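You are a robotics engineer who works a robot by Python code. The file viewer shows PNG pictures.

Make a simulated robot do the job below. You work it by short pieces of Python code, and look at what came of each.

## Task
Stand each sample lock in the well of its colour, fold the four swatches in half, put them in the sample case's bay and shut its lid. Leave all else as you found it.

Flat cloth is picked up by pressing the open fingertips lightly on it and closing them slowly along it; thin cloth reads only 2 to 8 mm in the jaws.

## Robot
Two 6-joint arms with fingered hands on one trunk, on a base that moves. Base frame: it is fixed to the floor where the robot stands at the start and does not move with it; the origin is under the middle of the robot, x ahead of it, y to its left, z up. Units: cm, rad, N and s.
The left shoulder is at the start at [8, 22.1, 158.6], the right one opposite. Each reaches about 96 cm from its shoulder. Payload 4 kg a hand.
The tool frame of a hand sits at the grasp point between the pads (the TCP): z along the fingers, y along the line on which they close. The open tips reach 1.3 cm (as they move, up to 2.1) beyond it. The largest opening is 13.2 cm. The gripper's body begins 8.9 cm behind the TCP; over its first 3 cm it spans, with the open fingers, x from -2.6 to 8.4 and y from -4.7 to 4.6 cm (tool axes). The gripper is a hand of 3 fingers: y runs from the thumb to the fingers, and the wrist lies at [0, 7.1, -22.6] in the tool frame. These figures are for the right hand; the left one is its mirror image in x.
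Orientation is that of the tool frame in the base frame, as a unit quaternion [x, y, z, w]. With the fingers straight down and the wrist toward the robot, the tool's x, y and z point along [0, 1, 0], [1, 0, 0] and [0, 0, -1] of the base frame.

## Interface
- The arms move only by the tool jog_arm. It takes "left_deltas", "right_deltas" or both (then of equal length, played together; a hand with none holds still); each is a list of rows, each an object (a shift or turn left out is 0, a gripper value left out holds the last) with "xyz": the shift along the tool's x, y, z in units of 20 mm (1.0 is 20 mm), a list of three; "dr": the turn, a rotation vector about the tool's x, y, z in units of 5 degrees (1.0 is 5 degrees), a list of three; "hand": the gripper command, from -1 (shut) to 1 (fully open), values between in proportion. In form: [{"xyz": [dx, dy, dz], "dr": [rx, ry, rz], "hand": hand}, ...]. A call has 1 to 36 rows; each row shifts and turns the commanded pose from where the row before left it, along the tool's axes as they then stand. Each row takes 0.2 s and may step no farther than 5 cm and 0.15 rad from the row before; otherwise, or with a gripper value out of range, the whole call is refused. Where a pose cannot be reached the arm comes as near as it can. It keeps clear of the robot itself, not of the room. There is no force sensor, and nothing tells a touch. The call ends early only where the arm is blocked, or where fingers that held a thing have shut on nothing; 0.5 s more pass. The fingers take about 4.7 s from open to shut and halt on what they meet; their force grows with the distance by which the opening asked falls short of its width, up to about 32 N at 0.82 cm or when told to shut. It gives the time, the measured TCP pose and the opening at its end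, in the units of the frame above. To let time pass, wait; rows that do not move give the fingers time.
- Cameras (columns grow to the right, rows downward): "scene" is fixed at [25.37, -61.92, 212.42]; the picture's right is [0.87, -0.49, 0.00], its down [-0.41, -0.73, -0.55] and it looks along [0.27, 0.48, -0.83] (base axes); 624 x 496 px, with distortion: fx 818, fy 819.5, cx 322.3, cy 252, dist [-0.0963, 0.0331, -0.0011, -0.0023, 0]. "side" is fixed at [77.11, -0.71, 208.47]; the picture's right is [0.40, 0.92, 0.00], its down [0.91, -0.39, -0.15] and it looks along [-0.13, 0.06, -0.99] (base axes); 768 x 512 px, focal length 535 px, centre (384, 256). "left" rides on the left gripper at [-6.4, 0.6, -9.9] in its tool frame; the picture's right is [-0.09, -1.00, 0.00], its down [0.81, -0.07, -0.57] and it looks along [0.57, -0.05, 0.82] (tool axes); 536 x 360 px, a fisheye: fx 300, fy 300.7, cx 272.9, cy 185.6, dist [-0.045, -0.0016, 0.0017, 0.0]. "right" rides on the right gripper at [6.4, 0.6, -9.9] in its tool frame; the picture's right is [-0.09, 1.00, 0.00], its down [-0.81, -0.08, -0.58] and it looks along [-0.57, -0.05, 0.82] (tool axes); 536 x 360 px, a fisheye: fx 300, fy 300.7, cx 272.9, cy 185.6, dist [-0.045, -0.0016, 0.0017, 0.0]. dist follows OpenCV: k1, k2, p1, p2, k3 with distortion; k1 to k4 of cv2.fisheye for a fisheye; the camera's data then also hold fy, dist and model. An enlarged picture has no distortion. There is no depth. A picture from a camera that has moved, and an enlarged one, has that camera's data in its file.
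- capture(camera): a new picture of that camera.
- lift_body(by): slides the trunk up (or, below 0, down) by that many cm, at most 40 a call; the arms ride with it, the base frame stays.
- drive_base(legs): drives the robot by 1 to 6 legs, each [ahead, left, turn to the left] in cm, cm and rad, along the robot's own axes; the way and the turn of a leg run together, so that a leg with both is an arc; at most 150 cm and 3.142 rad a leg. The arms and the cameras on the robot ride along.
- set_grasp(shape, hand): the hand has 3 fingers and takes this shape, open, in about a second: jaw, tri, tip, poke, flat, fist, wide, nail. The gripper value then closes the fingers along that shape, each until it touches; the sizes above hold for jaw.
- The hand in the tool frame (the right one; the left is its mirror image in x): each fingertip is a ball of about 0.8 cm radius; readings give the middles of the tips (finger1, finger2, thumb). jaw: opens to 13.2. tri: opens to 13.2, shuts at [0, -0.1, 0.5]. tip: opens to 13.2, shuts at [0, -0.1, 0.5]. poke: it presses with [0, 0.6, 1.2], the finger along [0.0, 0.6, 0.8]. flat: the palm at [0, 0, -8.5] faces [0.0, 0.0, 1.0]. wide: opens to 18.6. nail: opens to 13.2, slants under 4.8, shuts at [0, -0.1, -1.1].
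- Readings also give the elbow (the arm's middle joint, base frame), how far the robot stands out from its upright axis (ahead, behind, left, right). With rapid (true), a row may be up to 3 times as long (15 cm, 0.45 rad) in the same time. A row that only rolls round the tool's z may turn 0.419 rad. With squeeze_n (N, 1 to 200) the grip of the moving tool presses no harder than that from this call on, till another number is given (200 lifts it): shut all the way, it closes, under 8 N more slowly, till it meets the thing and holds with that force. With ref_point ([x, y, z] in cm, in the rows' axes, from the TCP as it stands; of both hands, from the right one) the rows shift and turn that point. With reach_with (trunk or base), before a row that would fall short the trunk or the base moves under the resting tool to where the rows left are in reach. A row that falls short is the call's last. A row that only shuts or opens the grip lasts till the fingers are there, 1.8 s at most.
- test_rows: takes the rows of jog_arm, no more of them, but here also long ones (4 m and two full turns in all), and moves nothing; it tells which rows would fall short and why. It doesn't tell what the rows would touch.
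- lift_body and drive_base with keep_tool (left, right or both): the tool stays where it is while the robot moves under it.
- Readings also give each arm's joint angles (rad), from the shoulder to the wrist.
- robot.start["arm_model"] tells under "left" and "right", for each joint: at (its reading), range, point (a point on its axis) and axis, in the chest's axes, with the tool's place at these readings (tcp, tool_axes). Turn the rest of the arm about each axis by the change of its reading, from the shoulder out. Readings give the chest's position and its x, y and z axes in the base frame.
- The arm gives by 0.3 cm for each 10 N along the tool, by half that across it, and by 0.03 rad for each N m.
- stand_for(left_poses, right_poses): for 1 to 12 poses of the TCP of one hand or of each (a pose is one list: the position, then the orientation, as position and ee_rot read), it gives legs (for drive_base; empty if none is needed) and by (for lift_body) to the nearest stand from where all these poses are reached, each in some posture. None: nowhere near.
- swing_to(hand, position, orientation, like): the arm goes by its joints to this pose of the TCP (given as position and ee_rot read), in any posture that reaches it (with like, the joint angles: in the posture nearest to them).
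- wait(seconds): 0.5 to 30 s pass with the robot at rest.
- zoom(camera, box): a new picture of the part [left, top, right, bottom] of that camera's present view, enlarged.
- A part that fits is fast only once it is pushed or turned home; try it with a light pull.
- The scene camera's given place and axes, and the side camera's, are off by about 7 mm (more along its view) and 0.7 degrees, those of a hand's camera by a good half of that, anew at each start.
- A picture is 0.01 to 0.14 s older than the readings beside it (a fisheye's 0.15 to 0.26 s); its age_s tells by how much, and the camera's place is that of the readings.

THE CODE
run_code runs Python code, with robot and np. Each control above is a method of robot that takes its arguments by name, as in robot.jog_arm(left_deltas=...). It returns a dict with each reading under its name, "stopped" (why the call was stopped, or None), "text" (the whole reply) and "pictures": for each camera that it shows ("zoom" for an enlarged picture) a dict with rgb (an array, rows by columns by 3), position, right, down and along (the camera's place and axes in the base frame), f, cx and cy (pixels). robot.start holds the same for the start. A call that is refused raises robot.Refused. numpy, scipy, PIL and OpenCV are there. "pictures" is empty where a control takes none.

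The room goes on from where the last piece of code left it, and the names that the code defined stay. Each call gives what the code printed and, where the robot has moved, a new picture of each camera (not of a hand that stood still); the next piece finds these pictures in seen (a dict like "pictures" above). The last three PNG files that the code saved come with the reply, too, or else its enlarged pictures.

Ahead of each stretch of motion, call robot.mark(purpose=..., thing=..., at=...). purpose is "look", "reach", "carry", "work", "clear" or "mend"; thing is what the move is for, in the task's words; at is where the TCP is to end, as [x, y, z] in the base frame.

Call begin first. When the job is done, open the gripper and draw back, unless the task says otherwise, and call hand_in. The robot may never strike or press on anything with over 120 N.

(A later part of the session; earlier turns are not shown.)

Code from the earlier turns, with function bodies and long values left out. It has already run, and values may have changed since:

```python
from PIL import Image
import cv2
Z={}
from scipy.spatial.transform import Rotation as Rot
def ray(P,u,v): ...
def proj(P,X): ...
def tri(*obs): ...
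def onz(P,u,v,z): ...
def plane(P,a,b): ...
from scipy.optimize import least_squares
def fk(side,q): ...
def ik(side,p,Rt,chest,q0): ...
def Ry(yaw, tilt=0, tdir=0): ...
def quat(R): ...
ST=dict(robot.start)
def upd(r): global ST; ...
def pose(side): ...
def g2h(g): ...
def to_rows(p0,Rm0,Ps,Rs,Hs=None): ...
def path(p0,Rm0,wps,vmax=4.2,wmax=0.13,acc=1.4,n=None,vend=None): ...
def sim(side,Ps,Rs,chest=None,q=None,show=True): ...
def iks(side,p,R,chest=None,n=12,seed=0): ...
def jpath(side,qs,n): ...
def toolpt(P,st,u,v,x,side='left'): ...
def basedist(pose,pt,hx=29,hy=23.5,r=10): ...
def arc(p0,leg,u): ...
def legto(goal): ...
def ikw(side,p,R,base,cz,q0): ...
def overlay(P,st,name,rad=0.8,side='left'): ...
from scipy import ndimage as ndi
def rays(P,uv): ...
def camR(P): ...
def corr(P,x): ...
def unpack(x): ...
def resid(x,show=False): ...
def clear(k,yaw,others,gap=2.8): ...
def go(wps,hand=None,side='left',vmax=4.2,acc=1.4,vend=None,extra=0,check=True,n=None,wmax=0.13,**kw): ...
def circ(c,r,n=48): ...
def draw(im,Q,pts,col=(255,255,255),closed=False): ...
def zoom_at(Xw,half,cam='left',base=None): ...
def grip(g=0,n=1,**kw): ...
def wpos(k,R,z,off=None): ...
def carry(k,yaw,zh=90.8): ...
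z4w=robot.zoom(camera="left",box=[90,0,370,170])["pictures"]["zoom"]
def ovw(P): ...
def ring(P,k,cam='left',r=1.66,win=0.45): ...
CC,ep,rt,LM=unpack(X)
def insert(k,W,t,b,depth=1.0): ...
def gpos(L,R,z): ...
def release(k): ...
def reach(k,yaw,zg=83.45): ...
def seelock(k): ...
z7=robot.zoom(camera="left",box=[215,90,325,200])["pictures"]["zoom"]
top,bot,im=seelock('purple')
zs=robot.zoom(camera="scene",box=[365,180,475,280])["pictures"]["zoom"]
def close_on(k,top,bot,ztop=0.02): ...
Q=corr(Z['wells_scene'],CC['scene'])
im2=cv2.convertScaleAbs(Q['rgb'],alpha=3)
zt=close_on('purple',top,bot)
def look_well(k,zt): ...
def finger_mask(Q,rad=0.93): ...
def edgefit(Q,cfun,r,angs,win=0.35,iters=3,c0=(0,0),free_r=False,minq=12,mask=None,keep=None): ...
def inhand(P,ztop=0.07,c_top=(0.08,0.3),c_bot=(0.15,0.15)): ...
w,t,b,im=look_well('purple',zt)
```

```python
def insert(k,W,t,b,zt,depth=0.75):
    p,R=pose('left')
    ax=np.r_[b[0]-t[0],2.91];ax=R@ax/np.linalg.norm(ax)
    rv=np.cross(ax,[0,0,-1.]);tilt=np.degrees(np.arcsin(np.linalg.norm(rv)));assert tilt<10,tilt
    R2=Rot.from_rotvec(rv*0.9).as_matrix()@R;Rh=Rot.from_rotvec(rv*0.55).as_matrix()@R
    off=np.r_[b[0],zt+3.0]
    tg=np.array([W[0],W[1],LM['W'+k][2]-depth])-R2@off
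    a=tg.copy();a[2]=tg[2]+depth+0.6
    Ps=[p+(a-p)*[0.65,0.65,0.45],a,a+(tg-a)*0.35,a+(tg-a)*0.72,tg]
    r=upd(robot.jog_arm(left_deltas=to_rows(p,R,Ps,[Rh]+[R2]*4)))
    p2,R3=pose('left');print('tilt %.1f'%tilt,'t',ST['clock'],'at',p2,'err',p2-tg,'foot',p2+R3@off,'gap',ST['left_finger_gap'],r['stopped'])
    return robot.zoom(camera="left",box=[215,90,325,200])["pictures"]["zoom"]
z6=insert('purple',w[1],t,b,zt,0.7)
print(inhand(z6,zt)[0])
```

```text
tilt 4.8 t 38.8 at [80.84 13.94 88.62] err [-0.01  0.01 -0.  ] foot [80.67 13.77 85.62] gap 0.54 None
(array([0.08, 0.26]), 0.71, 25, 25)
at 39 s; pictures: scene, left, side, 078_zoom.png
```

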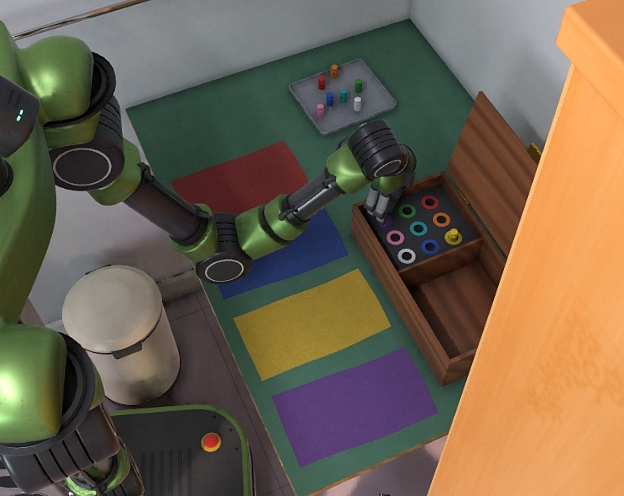

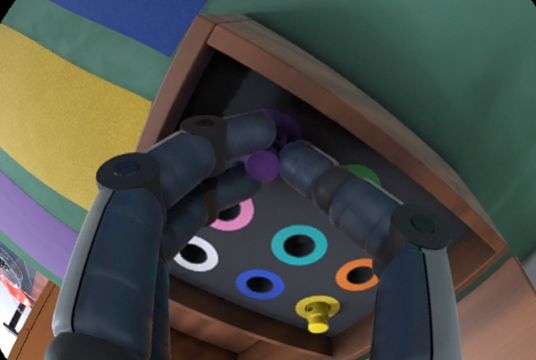

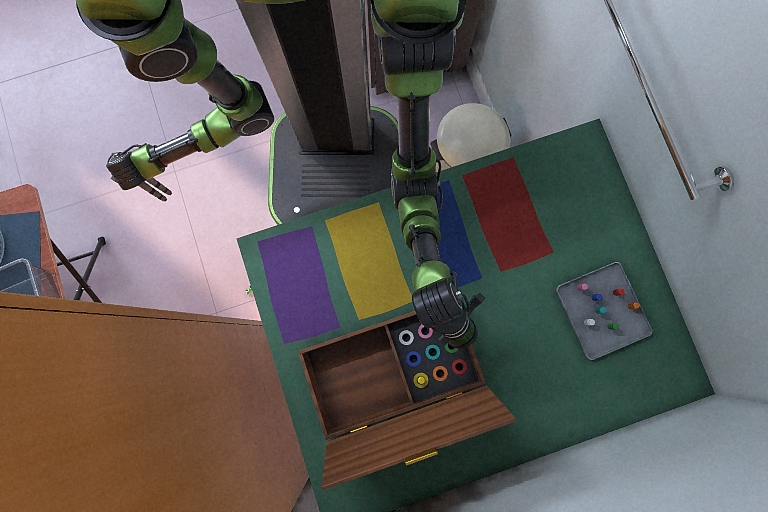

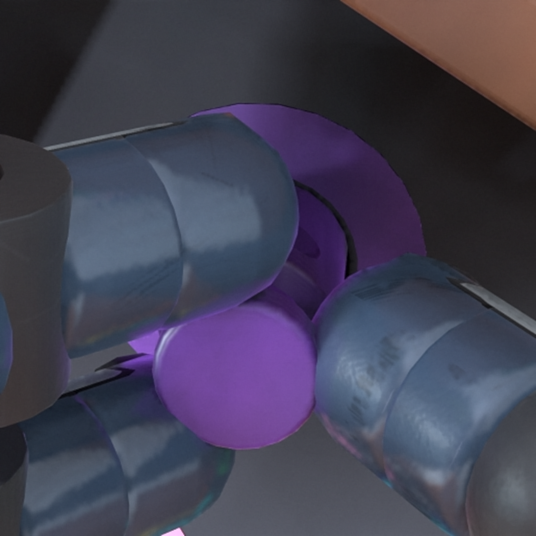

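```python
def seelock(k):
    P=robot.zoom(camera="left",box=[212,85,327,200])["pictures"]["zoom"]
    Q=corr(P,CC['left']);c=LM['L'+k];p,R=pose('left');m=finger_mask(Q)
    ft=lambda z:(lambda xy:p+np.c_[xy,np.full(len(xy),z)]@R.T)
    ct=R.T@(c-p)
    top=edgefit(Q,ft(ct[2]+0.04),0.71,np.arange(-70,71,5),win=0.28,c0=ct[:2],minq=5,mask=m)
    bot=edgefit(Q,ft(ct[2]+2.95),0.8,np.arange(105,256,5),win=0.28,c0=ct[:2],minq=4,mask=m)
    im=P['rgb'].copy()
    if top: draw(im,Q,ft(ct[2]+0.04)(circ([*top[0],0],0.71)[:,:2]),(255,0,255))
    if bot: draw(im,Q,ft(ct[2]+2.95)(circ([*bot[0],0],0.8)[:,:2]),(255,0,0))
    print('expected',ct,'top',top,'bot',bot)
    ok=top is not None and top[2]>15 and np.linalg.norm(top[0]-ct[:2])<0.25
    if bot is not None and np.linalg.norm(bot[0]-top[0])>0.12: bot=None
    return top,bot,im,ok
def close_on(k,top,bot,ztop=-0.02):
    p,R=pose('left');ct=R.T@(LM['L'+k]-p)
    c=(top[0]+bot[0])/2 if bot and bot[2]>15 else top[0]
    d=np.r_[c-[0.09,0.32],ct[2]-ztop]
    rows=[{'xyz':(d*[0.8,0.8,0.6]/2).tolist()},{'xyz':(d*[0.2,0.2,0.4]/2).tolist()},{'hand':-1}]
    r=upd(robot.jog_arm(left_deltas=rows,squeeze_n=8))
    p,R=pose('left');zt=(R.T@(LM['L'+k]-p))[2]
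    print('corr',d,'t',ST['clock'],'gap',ST['left_finger_gap'],ST['left_fingertips'],'ztop %.2f'%zt,r['stopped'])
    return zt
def release(k):
    p,R=pose('left')
    robot.mark(purpose="clear",thing=k+" sample lock",at=p.tolist())
    grip(1.55)
    return robot.zoom(camera="left",box=[215,90,325,200])["pictures"]["zoom"]
def nextlock(prev,k,yaw,wyaw):
    global w,t,b,zt
    z7=release(prev)
    reach(k,yaw,zg=84.6)
    top,bot,im,ok=seelock(k)
    ims=[z7['rgb'],im]
    if ok:
        zt=close_on(k,top,bot)
        if 0.3<ST['left_finger_gap']<1.2:
            carry(k,wyaw)
            w,t,b,im2=look_well(k,zt);ims.append(im2[:,536:])
    Image.fromarray(np.hstack(ims)).save('o.png')
nextlock('purple','red',-112,-155)
```

```text
t 39.9 gap 1.52 tips [[-1.18, 1.52, 0.54], [1.25, 1.59, 0.51], [-0.01, -1.56, 0.49]] at [80.85, 13.96, 88.63] None
rows 17 t 44.5 at [90.22 55.82 84.65] err [-0.05  0.05  0.05] ang 0.008 gap 2.97 stopped None
expected [0.11 0.37 1.11] top (array([0.19, 0.44]), 0.71, 29, 29) bot (array([0.19, 0.45]), 0.8, 30, 31)
corr [0.1  0.13 1.13] t 47.2 gap 0.48 [[-1.21, 1.01, 0.49], [1.17, 0.9, 0.48], [0.01, -1.0, 0.32]] ztop 0.05 None
rows 16 t 51.5 at [91.01 13.06 90.87] err [ 0.22 -0.02  0.07] ang 0.008 gap 0.41 stopped None
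well (array([90.64, 13.  , 86.32]), 1.642, 36, 36) map [90.6  12.92 86.32] 
top (array([-0.1 ,  0.24]), 0.71, 25, 25) bot (array([-0.09,  0.09]), 0.8, 39, 40)
at 51 s; pictures: scene, left, side, o.png
```

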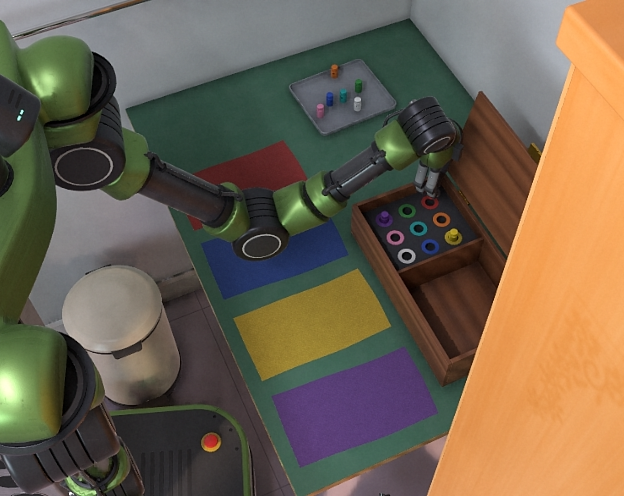

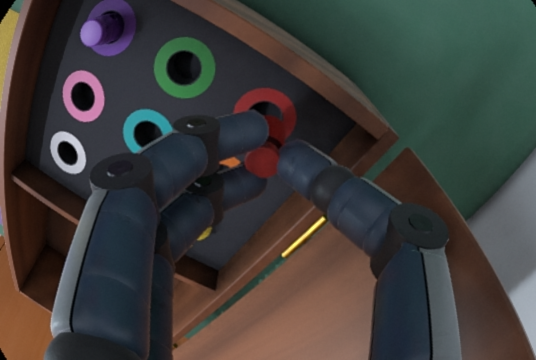

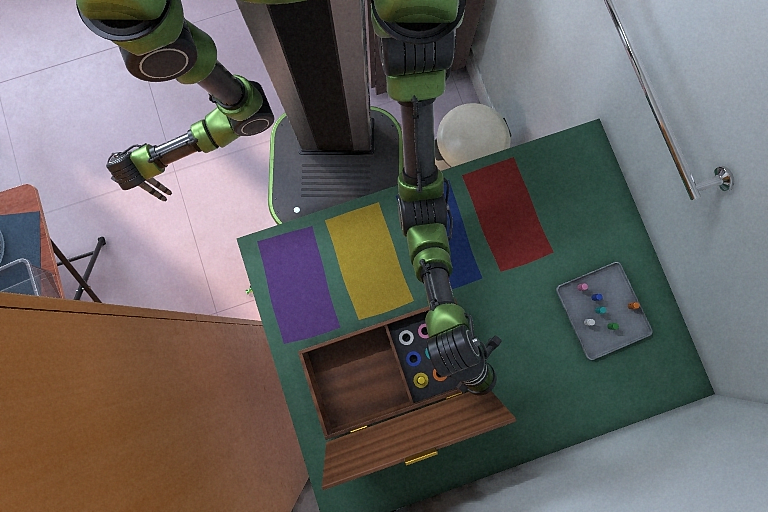

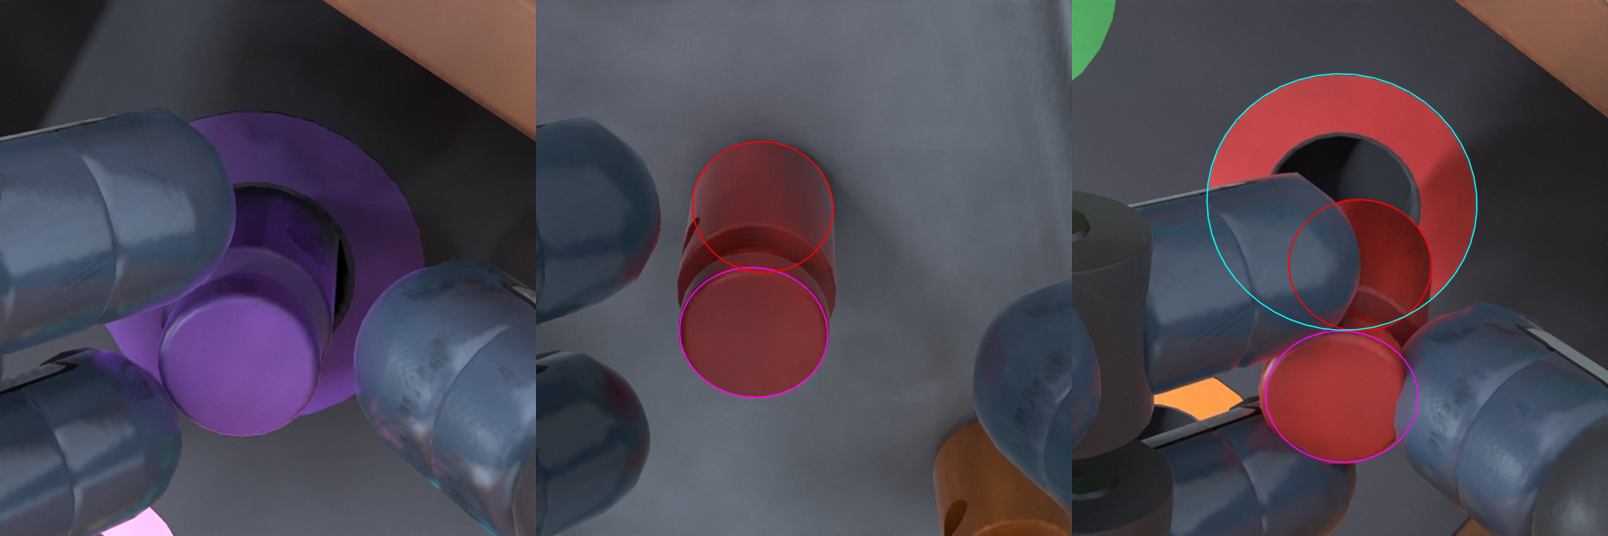

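```python
def refine(k,zt,t):
    f=np.array(ST['left_fingertips']);xm=(f[0,0]+f[1,0])/2+(f[1,1]-f[0,1])/(f[1,0]-f[0,0])*((f[0,1]+f[1,1])/2-t[0][1])
    dz=np.clip(0.7*(xm+0.02-t[0][0])/0.62,-0.25,0.25);print('finger x %.2f dz %.2f'%(xm,dz))
    return zt+dz
def put(k,depth):
    global zt,w,t,b
    zt=refine(k,zt,t);w,t,b,_=look_well(k,zt)
    z6=insert(k,w[1],t,b,zt,depth)
    t2=inhand(z6,zt)[0];print('top after',t2)
    return z6,(t2 is not None and np.linalg.norm(t2[0]-t[0])<0.08)
z6,ok=put('red',0.8);print(ok)
Image.fromarray(z6['rgb']).save('o.png')
```

```text
finger x -0.10 dz 0.03
well (array([90.65, 13.  , 86.32]), 1.643, 36, 36) map [90.6  12.92 86.32] 
top (array([-0.08,  0.24]), 0.71, 25, 25) bot (array([-0.08,  0.09]), 0.8, 39, 40)
tilt 2.6 t 52.9 at [90.88 13.02 88.62] err [-0.01 -0.    0.04] foot [90.66 13.01 85.55] gap 0.41 None
top after (array([-0.07,  0.25]), 0.71, 25, 25)
True
at 53 s; pictures: scene, left, side, o.png
```

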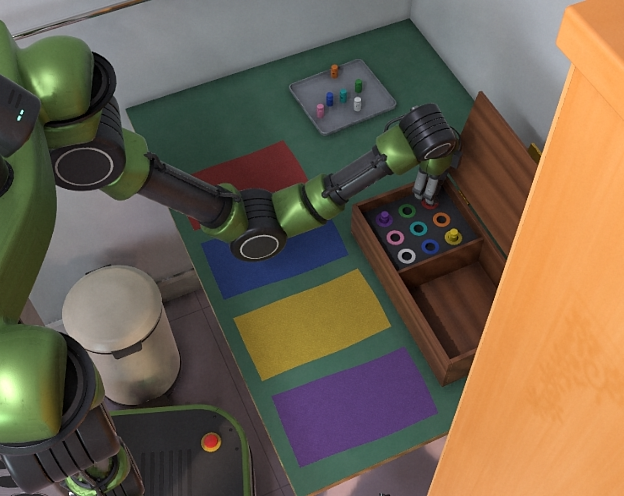

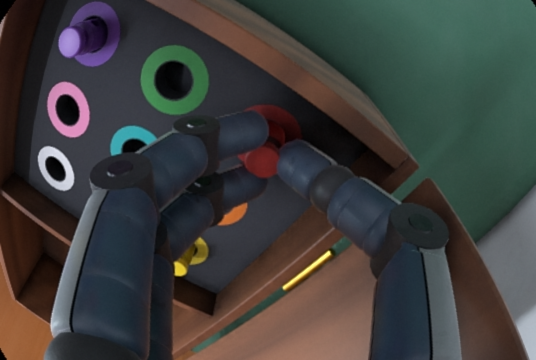

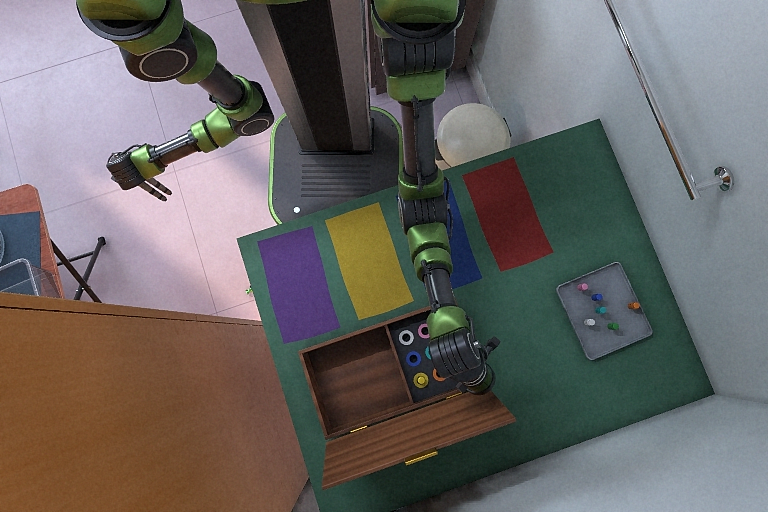

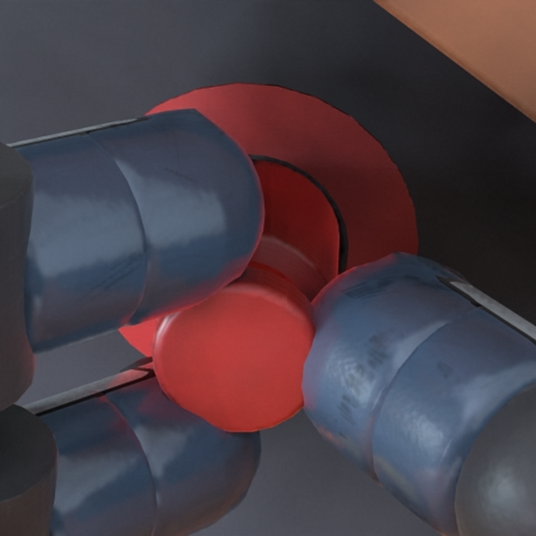

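```python
nextlock('red','orange',-125,-156)
```

```text
t 54.1 gap 1.45 tips [[-1.25, 1.58, 0.52], [1.18, 1.55, 0.45], [0.04, -1.62, 0.4]] at [90.89, 13.06, 88.62] None
rows 17 t 58.6 at [94.68 57.48 84.44] err [ 0.05  0.01 -0.16] ang 0.004 gap 2.84 stopped None
expected [0.01 0.37 0.91] top (array([0.23, 0.4 ]), 0.71, 29, 29) bot (array([0.23, 0.39]), 0.8, 31, 31)
corr [0.14 0.07 0.93] t 60.9 gap 0.5 [[-1.18, 1.01, 0.53], [1.21, 0.79, 0.5], [0.03, -1.07, 0.43]] ztop -0.01 None
rows 17 t 65.5 at [90.51  8.63 90.84] err [0.09 0.15 0.04] ang 0.005 gap 0.5 stopped None
well (array([90.26,  8.43, 86.32]), 1.653, 35, 35) map [90.22  8.32 86.32] 
top (array([-0.08,  0.23]), 0.71, 25, 25) bot (array([-0.07,  0.06]), 0.8, 38, 40)
at 65 s; pictures: scene, left, side, o.png
```

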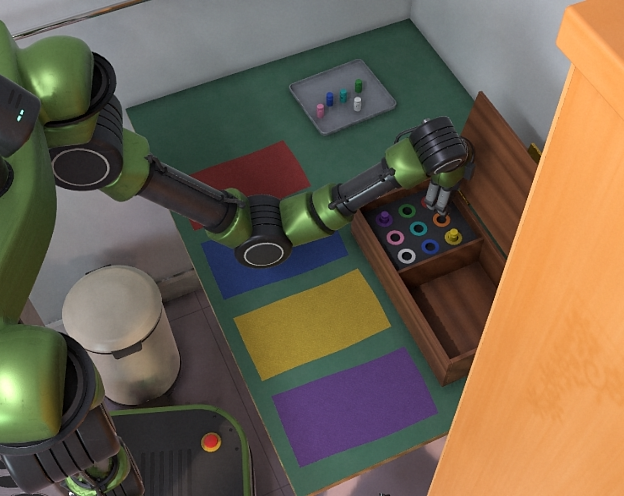

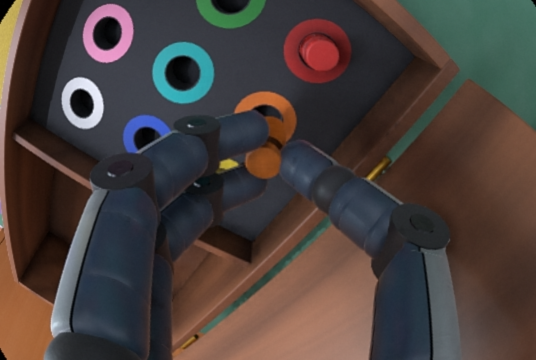

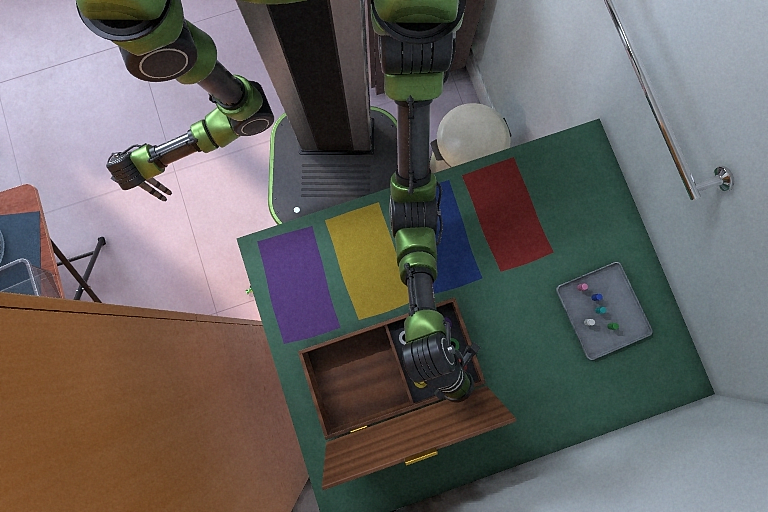

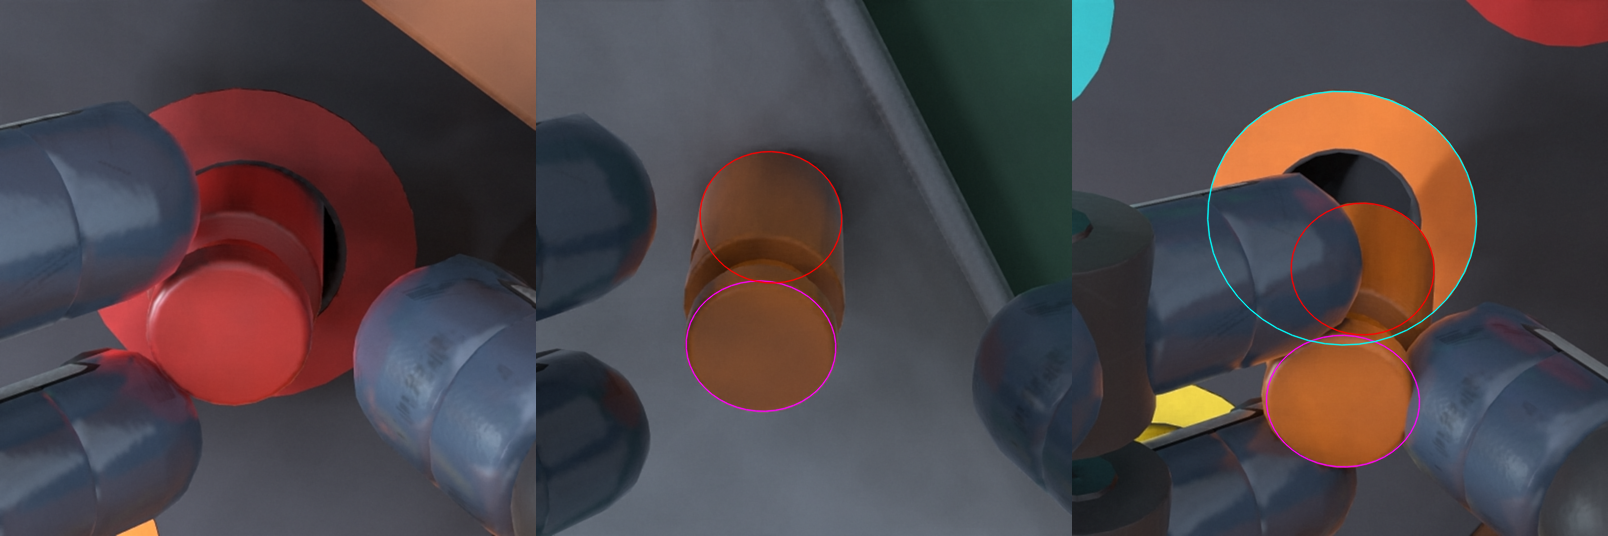

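```python
OFF=np.array([0.0,0.12,0])
z6,ok=put('orange',0.8);print(ok)
Image.fromarray(z6['rgb']).save('o2.png')
if ok: nextlock('orange','white',-130,-165)
```

```text
finger x -0.05 dz 0.06
well (array([90.26,  8.43, 86.32]), 1.652, 35, 35) map [90.22  8.32 86.32] 
top (array([-0.04,  0.23]), 0.71, 25, 25) bot (array([-0.05,  0.05]), 0.8, 38, 40)
tilt 3.4 t 66.8 at [90.49  8.44 88.5 ] err [ 0.01 -0.05 -0.06] foot [90.29  8.39 85.46] gap 0.5 None
top after (array([-0.03,  0.23]), 0.71, 25, 25)
True
t 67.9 gap 1.52 tips [[-1.21, 1.56, 0.44], [1.15, 1.51, 0.48], [0.06, -1.55, 0.43]] at [90.5, 8.47, 88.5] None
rows 15 t 72.1 at [94.03 46.09 84.54] err [ 0.02 -0.04 -0.06] ang 0.006 gap 2.93 stopped None
expected [-0.    0.3   1.01] top (array([0.13, 0.28]), 0.71, 29, 29) bot (array([0.12, 0.26]), 0.8, 31, 31)
corr [ 0.04 -0.05  1.03] t 74.8 gap 0.6 [[-1.23, 0.82, 0.53], [1.17, 0.84, 0.5], [0.02, -1.07, 0.28]] ztop 0.03 None
rows 16 t 79.2 at [79.96  4.55 90.58] err [-0.05  0.01 -0.22] ang 0.007 gap 0.51 stopped None
well (array([79.93,  4.56, 86.32]), 1.644, 35, 36) map [79.89  4.5  86.32] 
top (array([0.01, 0.23]), 0.71, 25, 25) bot (array([0.06, 0.02]), 0.8, 32, 33)
at 79 s; pictures: scene, left, side, o2.png, o.png
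```

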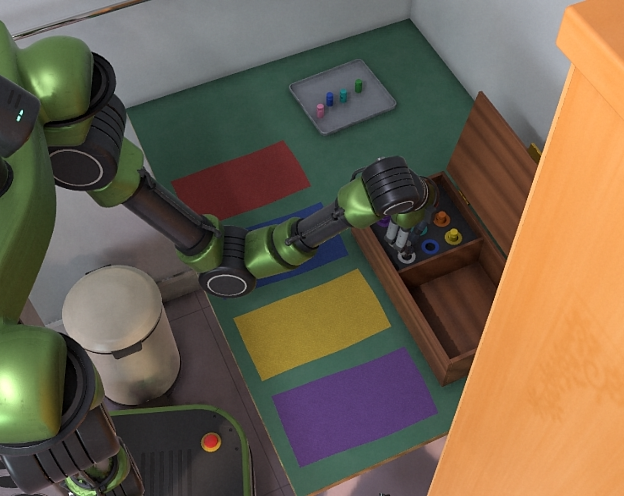

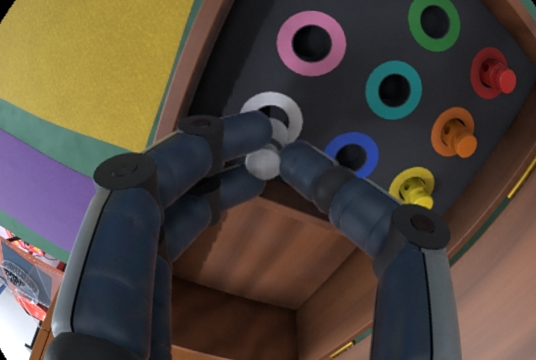

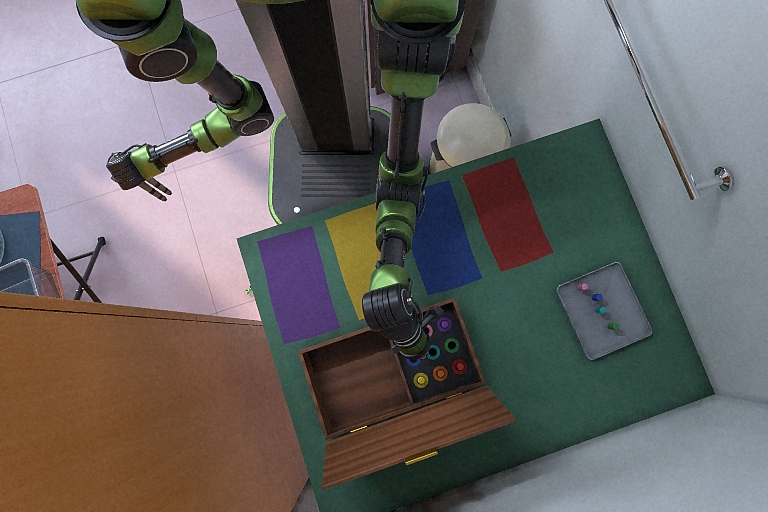

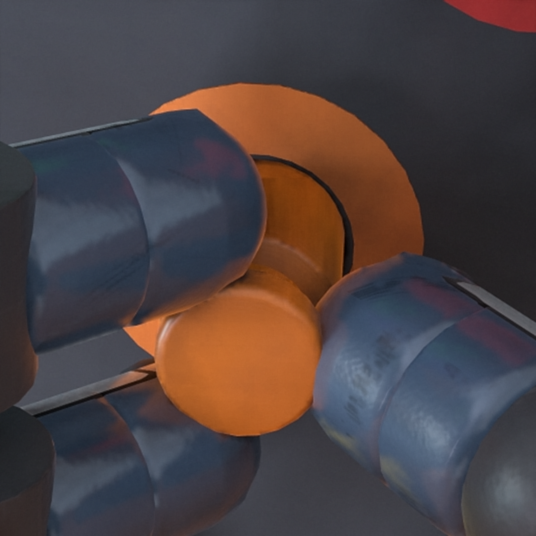

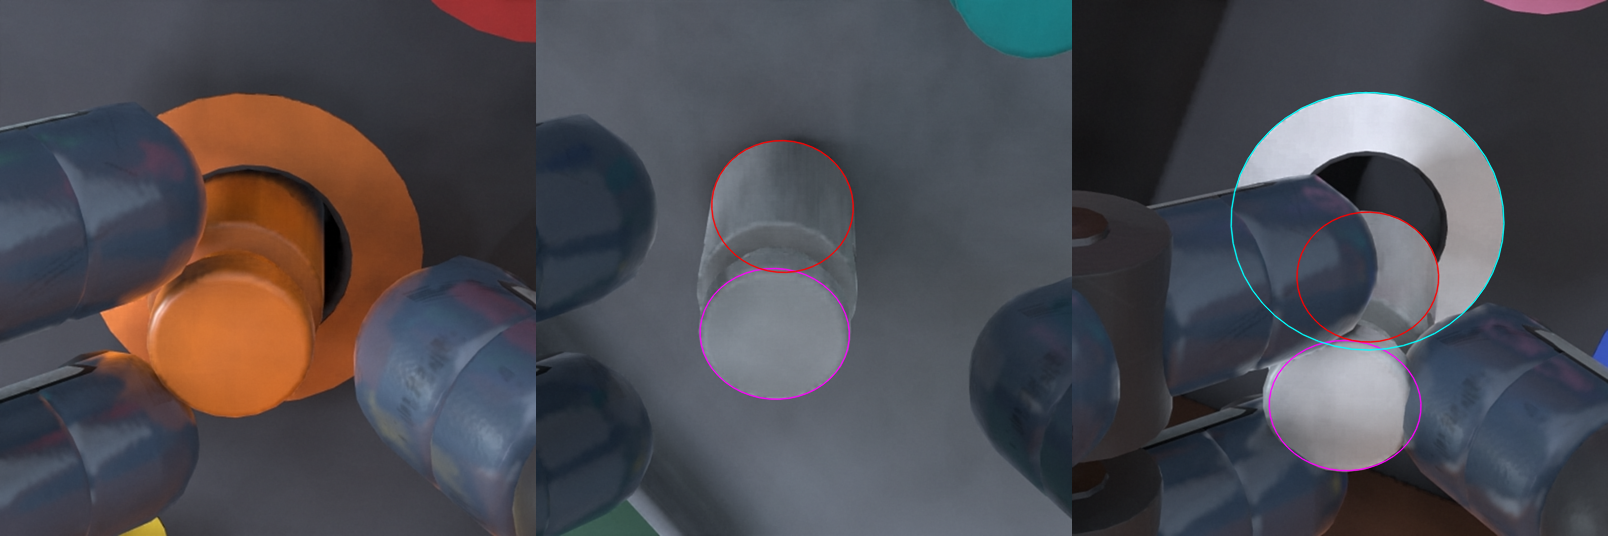

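```python
z6,ok=put('white',0.7);print(ok)
Image.fromarray(z6['rgb']).save('o2.png')
if ok: nextlock('white','green',-112,-158)
```

```text
finger x -0.02 dz -0.01
well (array([79.93,  4.56, 86.32]), 1.644, 35, 36) map [79.89  4.5  86.32] 
top (array([-0.  ,  0.23]), 0.71, 25, 25) bot (array([0.05, 0.02]), 0.8, 32, 33)
tilt 4.2 t 80.5 at [80.12  4.59 88.67] err [-0.02 -0.03  0.05] foot [79.91  4.54 85.66] gap 0.51 None
top after (array([0.01, 0.22]), 0.71, 25, 25)
True
t 81.8 gap 1.44 tips [[-1.19, 1.51, 0.54], [1.21, 1.53, 0.5], [0.01, -1.55, 0.36]] at [80.11, 4.59, 88.67] None
rows 18 t 86.7 at [97.1  50.83 84.42] err [ 0.14 -0.05 -0.18] ang 0.005 gap 3.0 stopped None
expected [-0.1   0.34  0.89] top (array([-0.06,  0.38]), 0.71, 29, 29) bot (array([-0.06,  0.37]), 0.8, 31, 31)
corr [-0.15  0.05  0.91] t 89.4 gap 0.54 [[-1.17, 0.81, 0.51], [1.15, 0.93, 0.49], [-0.01, -1.2, 0.36]] ztop 0.02 None
rows 15 t 93.6 at [85.78 13.38 90.79] err [ 0.07  0.05 -0.01] ang 0.009 gap 0.61 stopped None
well (array([85.68, 13.4 , 86.32]), 1.648, 37, 37) map [85.6  13.28 86.32] 
top (array([0.02, 0.16]), 0.71, 25, 25) bot (array([ 0.01, -0.02]), 0.8, 34, 36)
at 94 s; pictures: scene, left, side, o2.png, o.png
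```

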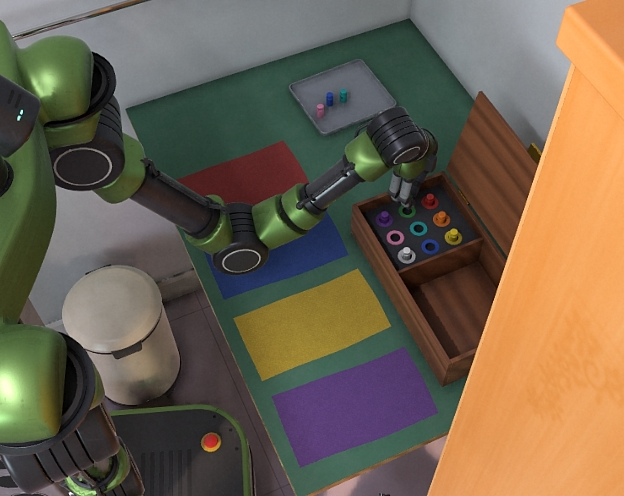

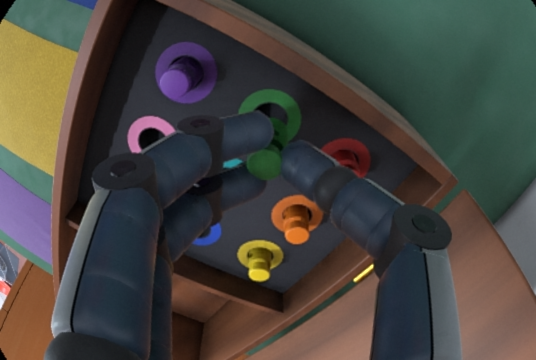

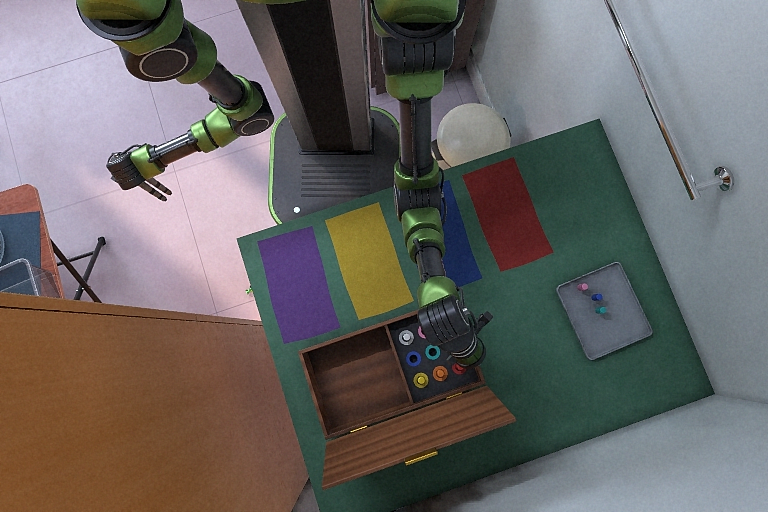

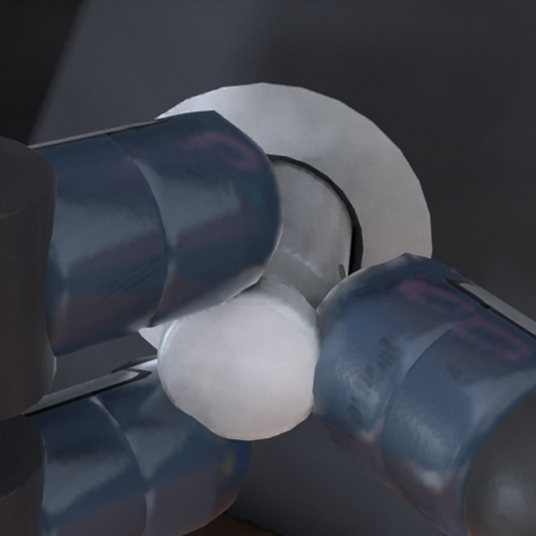

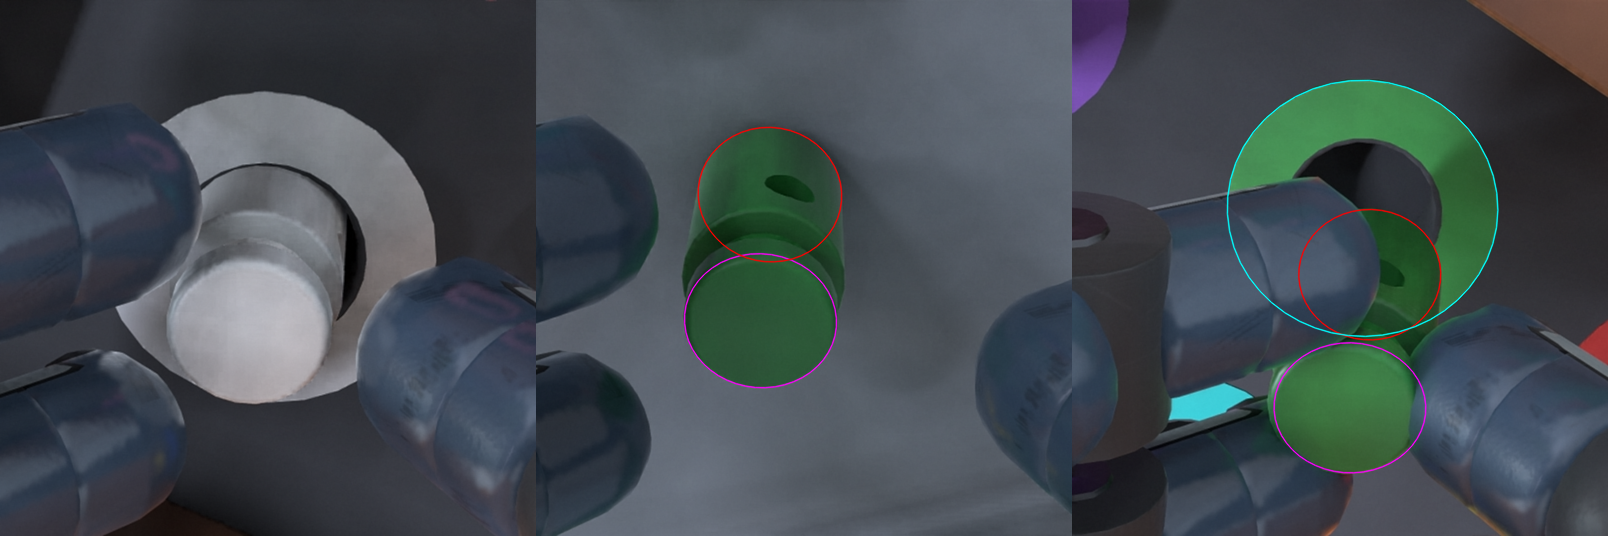

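```python
z6,ok=put('green',0.8);print(ok)
Image.fromarray(z6['rgb']).save('o2.png')
if ok: nextlock('green','pink',-109,-163)
```

```text
finger x 0.03 dz 0.03
well (array([85.68, 13.4 , 86.32]), 1.648, 37, 37) map [85.6  13.28 86.32] 
top (array([0.04, 0.16]), 0.71, 25, 25) bot (array([ 0.03, -0.03]), 0.8, 34, 36)
tilt 3.5 t 95.0 at [85.77 13.44 88.57] err [-0.04 -0.05  0.01] foot [85.65 13.36 85.52] gap 0.61 None
top after (array([0.04, 0.17]), 0.71, 25, 25)
True
t 96.1 gap 1.63 tips [[-1.14, 1.49, 0.52], [1.19, 1.53, 0.57], [0.02, -1.63, 0.25]] at [85.77, 13.47, 88.56] None
rows 15 t 99.9 at [85.79 48.36 84.49] err [ 0.06  0.03 -0.11] ang 0.005 gap 3.11 stopped None
expected [-0.01  0.38  0.96] top (array([0.1, 0.3]), 0.71, 29, 29) bot (array([0.11, 0.29]), 0.8, 31, 31)
corr [ 0.01 -0.02  0.98] t 102.6 gap 0.79 [[-1.22, 1.07, 0.51], [1.22, 0.57, 0.38], [0.01, -1.18, 0.29]] ztop 0.02 None
rows 15 t 106.6 at [80.43  9.12 90.84] err [ 0.08 -0.    0.04] ang 0.005 gap 0.61 stopped None
well (array([80.3 ,  9.11, 86.32]), 1.655, 36, 36) map [80.24  9.09 86.32] 
top (array([-0.16,  0.13]), 0.71, 25, 25) bot (array([ 0.39, -0.13]), 0.8, 15, 24)
at 107 s; pictures: scene, left, side, o2.png, o.png
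```

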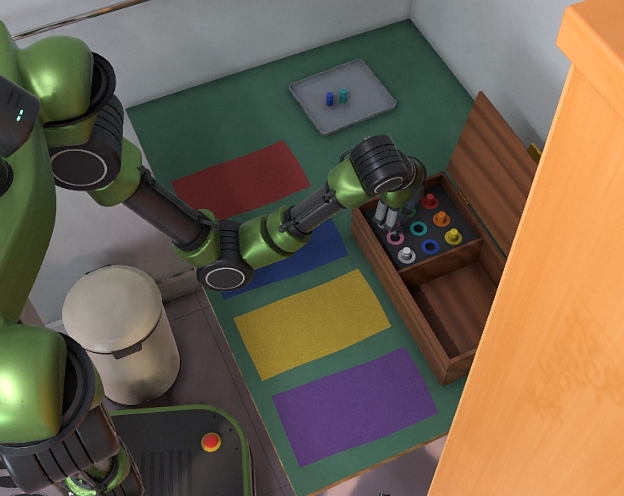

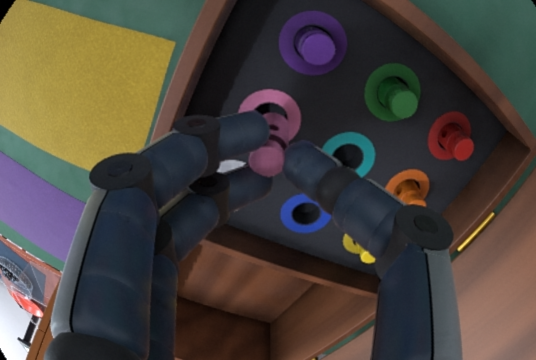

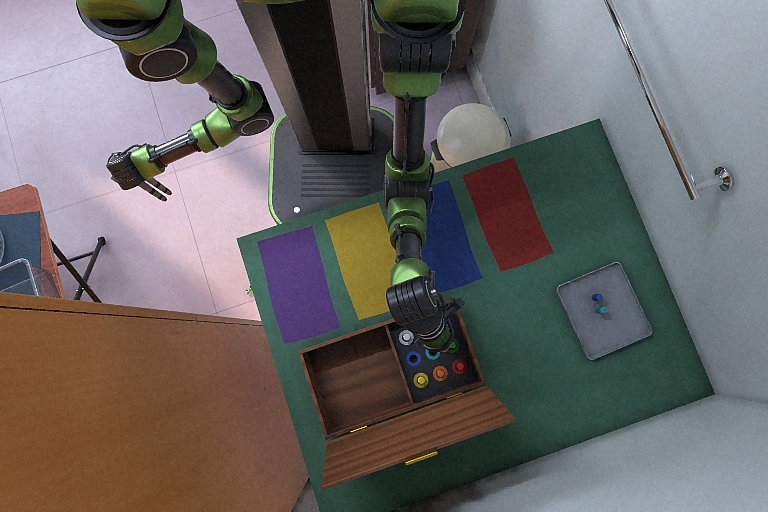

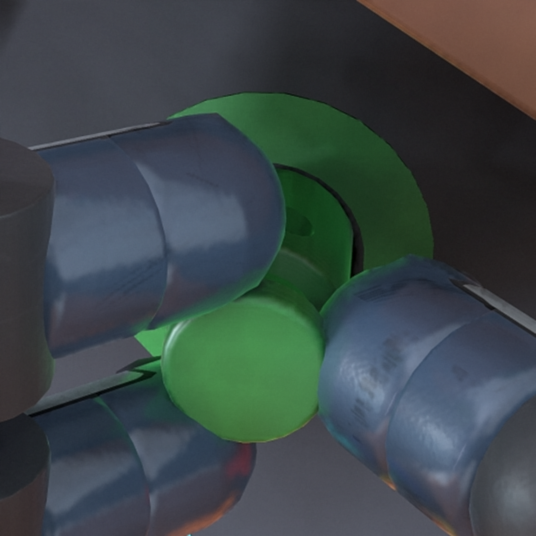

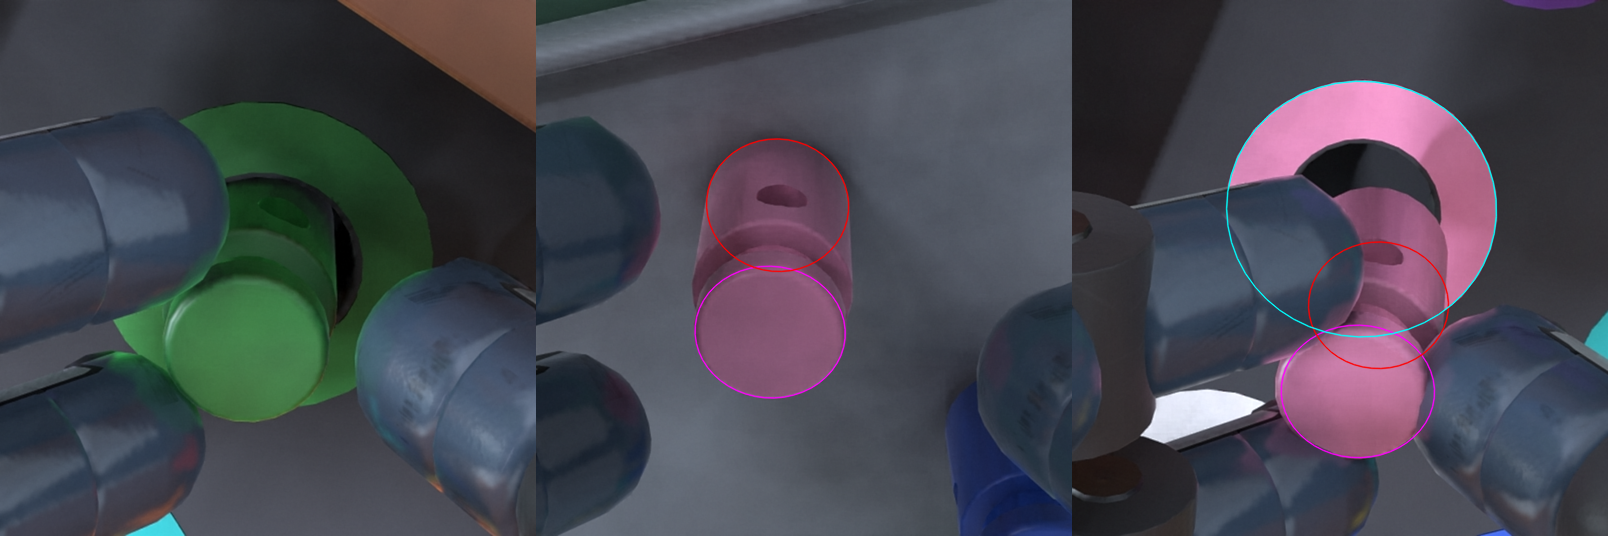

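```python
def inhand(P,ztop=0.07):
    Q=corr(P,CC['left']);p,R=pose('left');m=finger_mask(Q)
    ft=lambda z:(lambda xy:p+np.c_[xy,np.full(len(xy),z)]@R.T)
    top=edgefit(Q,ft(ztop+0.04),0.71,np.r_[np.arange(-50,50,4)],win=0.3,c0=(0,0.22),minq=8)
    bot=None
    if top:
        c=[edgefit(Q,ft(ztop+2.95),0.8,np.arange(150,270,2.5),win=0.15,c0=top[0]+[dx,dy],minq=4,mask=m) for dx in (-0.2,0,0.2) for dy in (-0.25,-0.1)]
        c=[a for a in c if a];bot=max(c,key=lambda a:a[2]) if c else None
    im=Q['rgb'].copy()
    if top: draw(im,Q,ft(ztop+0.04)(circ([*top[0],0],0.71)[:,:2]),(255,0,255))
    if bot: draw(im,Q,ft(ztop+2.95)(circ([*bot[0],0],0.8)[:,:2]),(255,0,0))
    return top,bot,im
w,t,b,im=look_well('pink',zt);Image.fromarray(im).save('o.png');print(ST['left_fingertips'])
```

```text
well (array([80.3 ,  9.12, 86.32]), 1.654, 36, 36) map [80.24  9.09 86.32] 
top (array([-0.16,  0.13]), 0.71, 25, 25) bot (array([-0.23, -0.03]), 0.8, 44, 47)
[[-1.22, 1.07, 0.51], [1.14, 0.59, 0.49], [0.01, -1.2, 0.36]]
at 107 s; pictures: o.png
```

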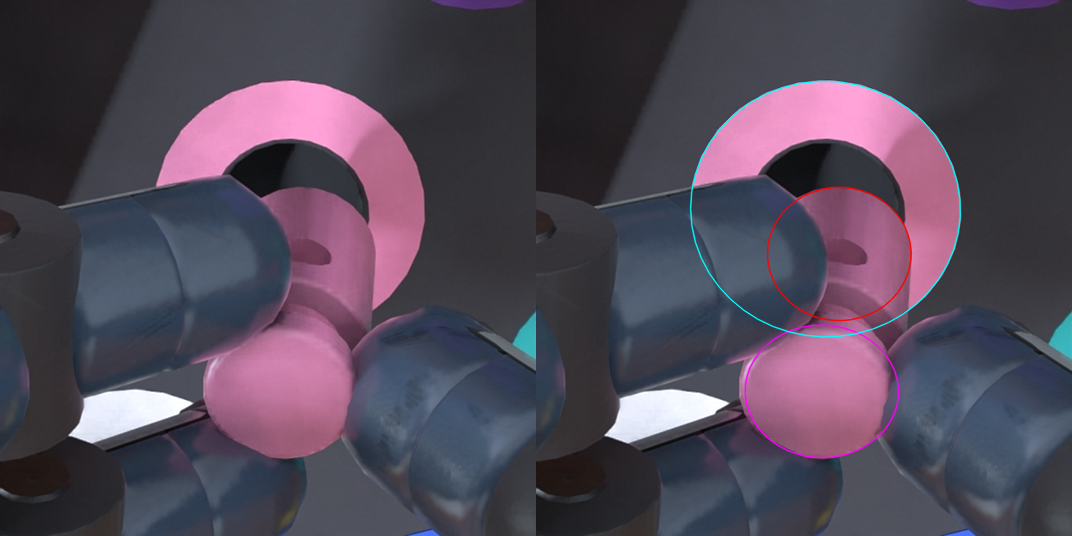

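```python
z6,ok=put('pink',0.7);print(ok)
Image.fromarray(z6['rgb']).save('o2.png')
if ok: nextlock('pink','blue',-120,-160)
```

```text
finger x -0.18 dz 0.00
well (array([80.3 ,  9.11, 86.32]), 1.655, 36, 36) map [80.24  9.09 86.32] 
top (array([-0.16,  0.13]), 0.71, 25, 25) bot (array([-0.23, -0.03]), 0.8, 44, 47)
tilt 3.4 t 108.0 at [80.48  9.01 88.62] err [ 0.01  0.02 -0.02] foot [80.33  9.13 85.6 ] gap 0.61 None
top after (array([-0.17,  0.12]), 0.71, 25, 25)
True
t 109.2 gap 1.57 tips [[-1.22, 1.49, 0.53], [1.17, 1.64, 0.46], [-0.01, -1.55, 0.47]] at [80.47, 9.04, 88.62] None
rows 16 t 113.6 at [89.32 50.39 84.57] err [-0.02 -0.04 -0.03] ang 0.006 gap 3.03 stopped None
expected [0.04 0.28 1.04] top (array([0.18, 0.33]), 0.71, 29, 29) bot (array([0.17, 0.33]), 0.8, 31, 31)
corr [0.08 0.01 1.06] t 116.2 gap 0.7 [[-1.19, 0.91, 0.43], [1.19, 0.98, 0.51], [-0.03, -1.22, 0.34]] ztop -0.02 None
rows 17 t 120.7 at [85.17  4.25 90.77] err [ 0.16  0.09 -0.03] ang 0.008 gap 0.71 stopped None
well (array([84.96,  4.23, 86.32]), 1.648, 36, 36) map [84.89  4.12 86.32] 
top (array([0.  , 0.17]), 0.71, 25, 25) bot (array([-0.76,  0.21]), 0.8, 48, 48)
at 121 s; pictures: scene, left, side, o2.png, o.png
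```

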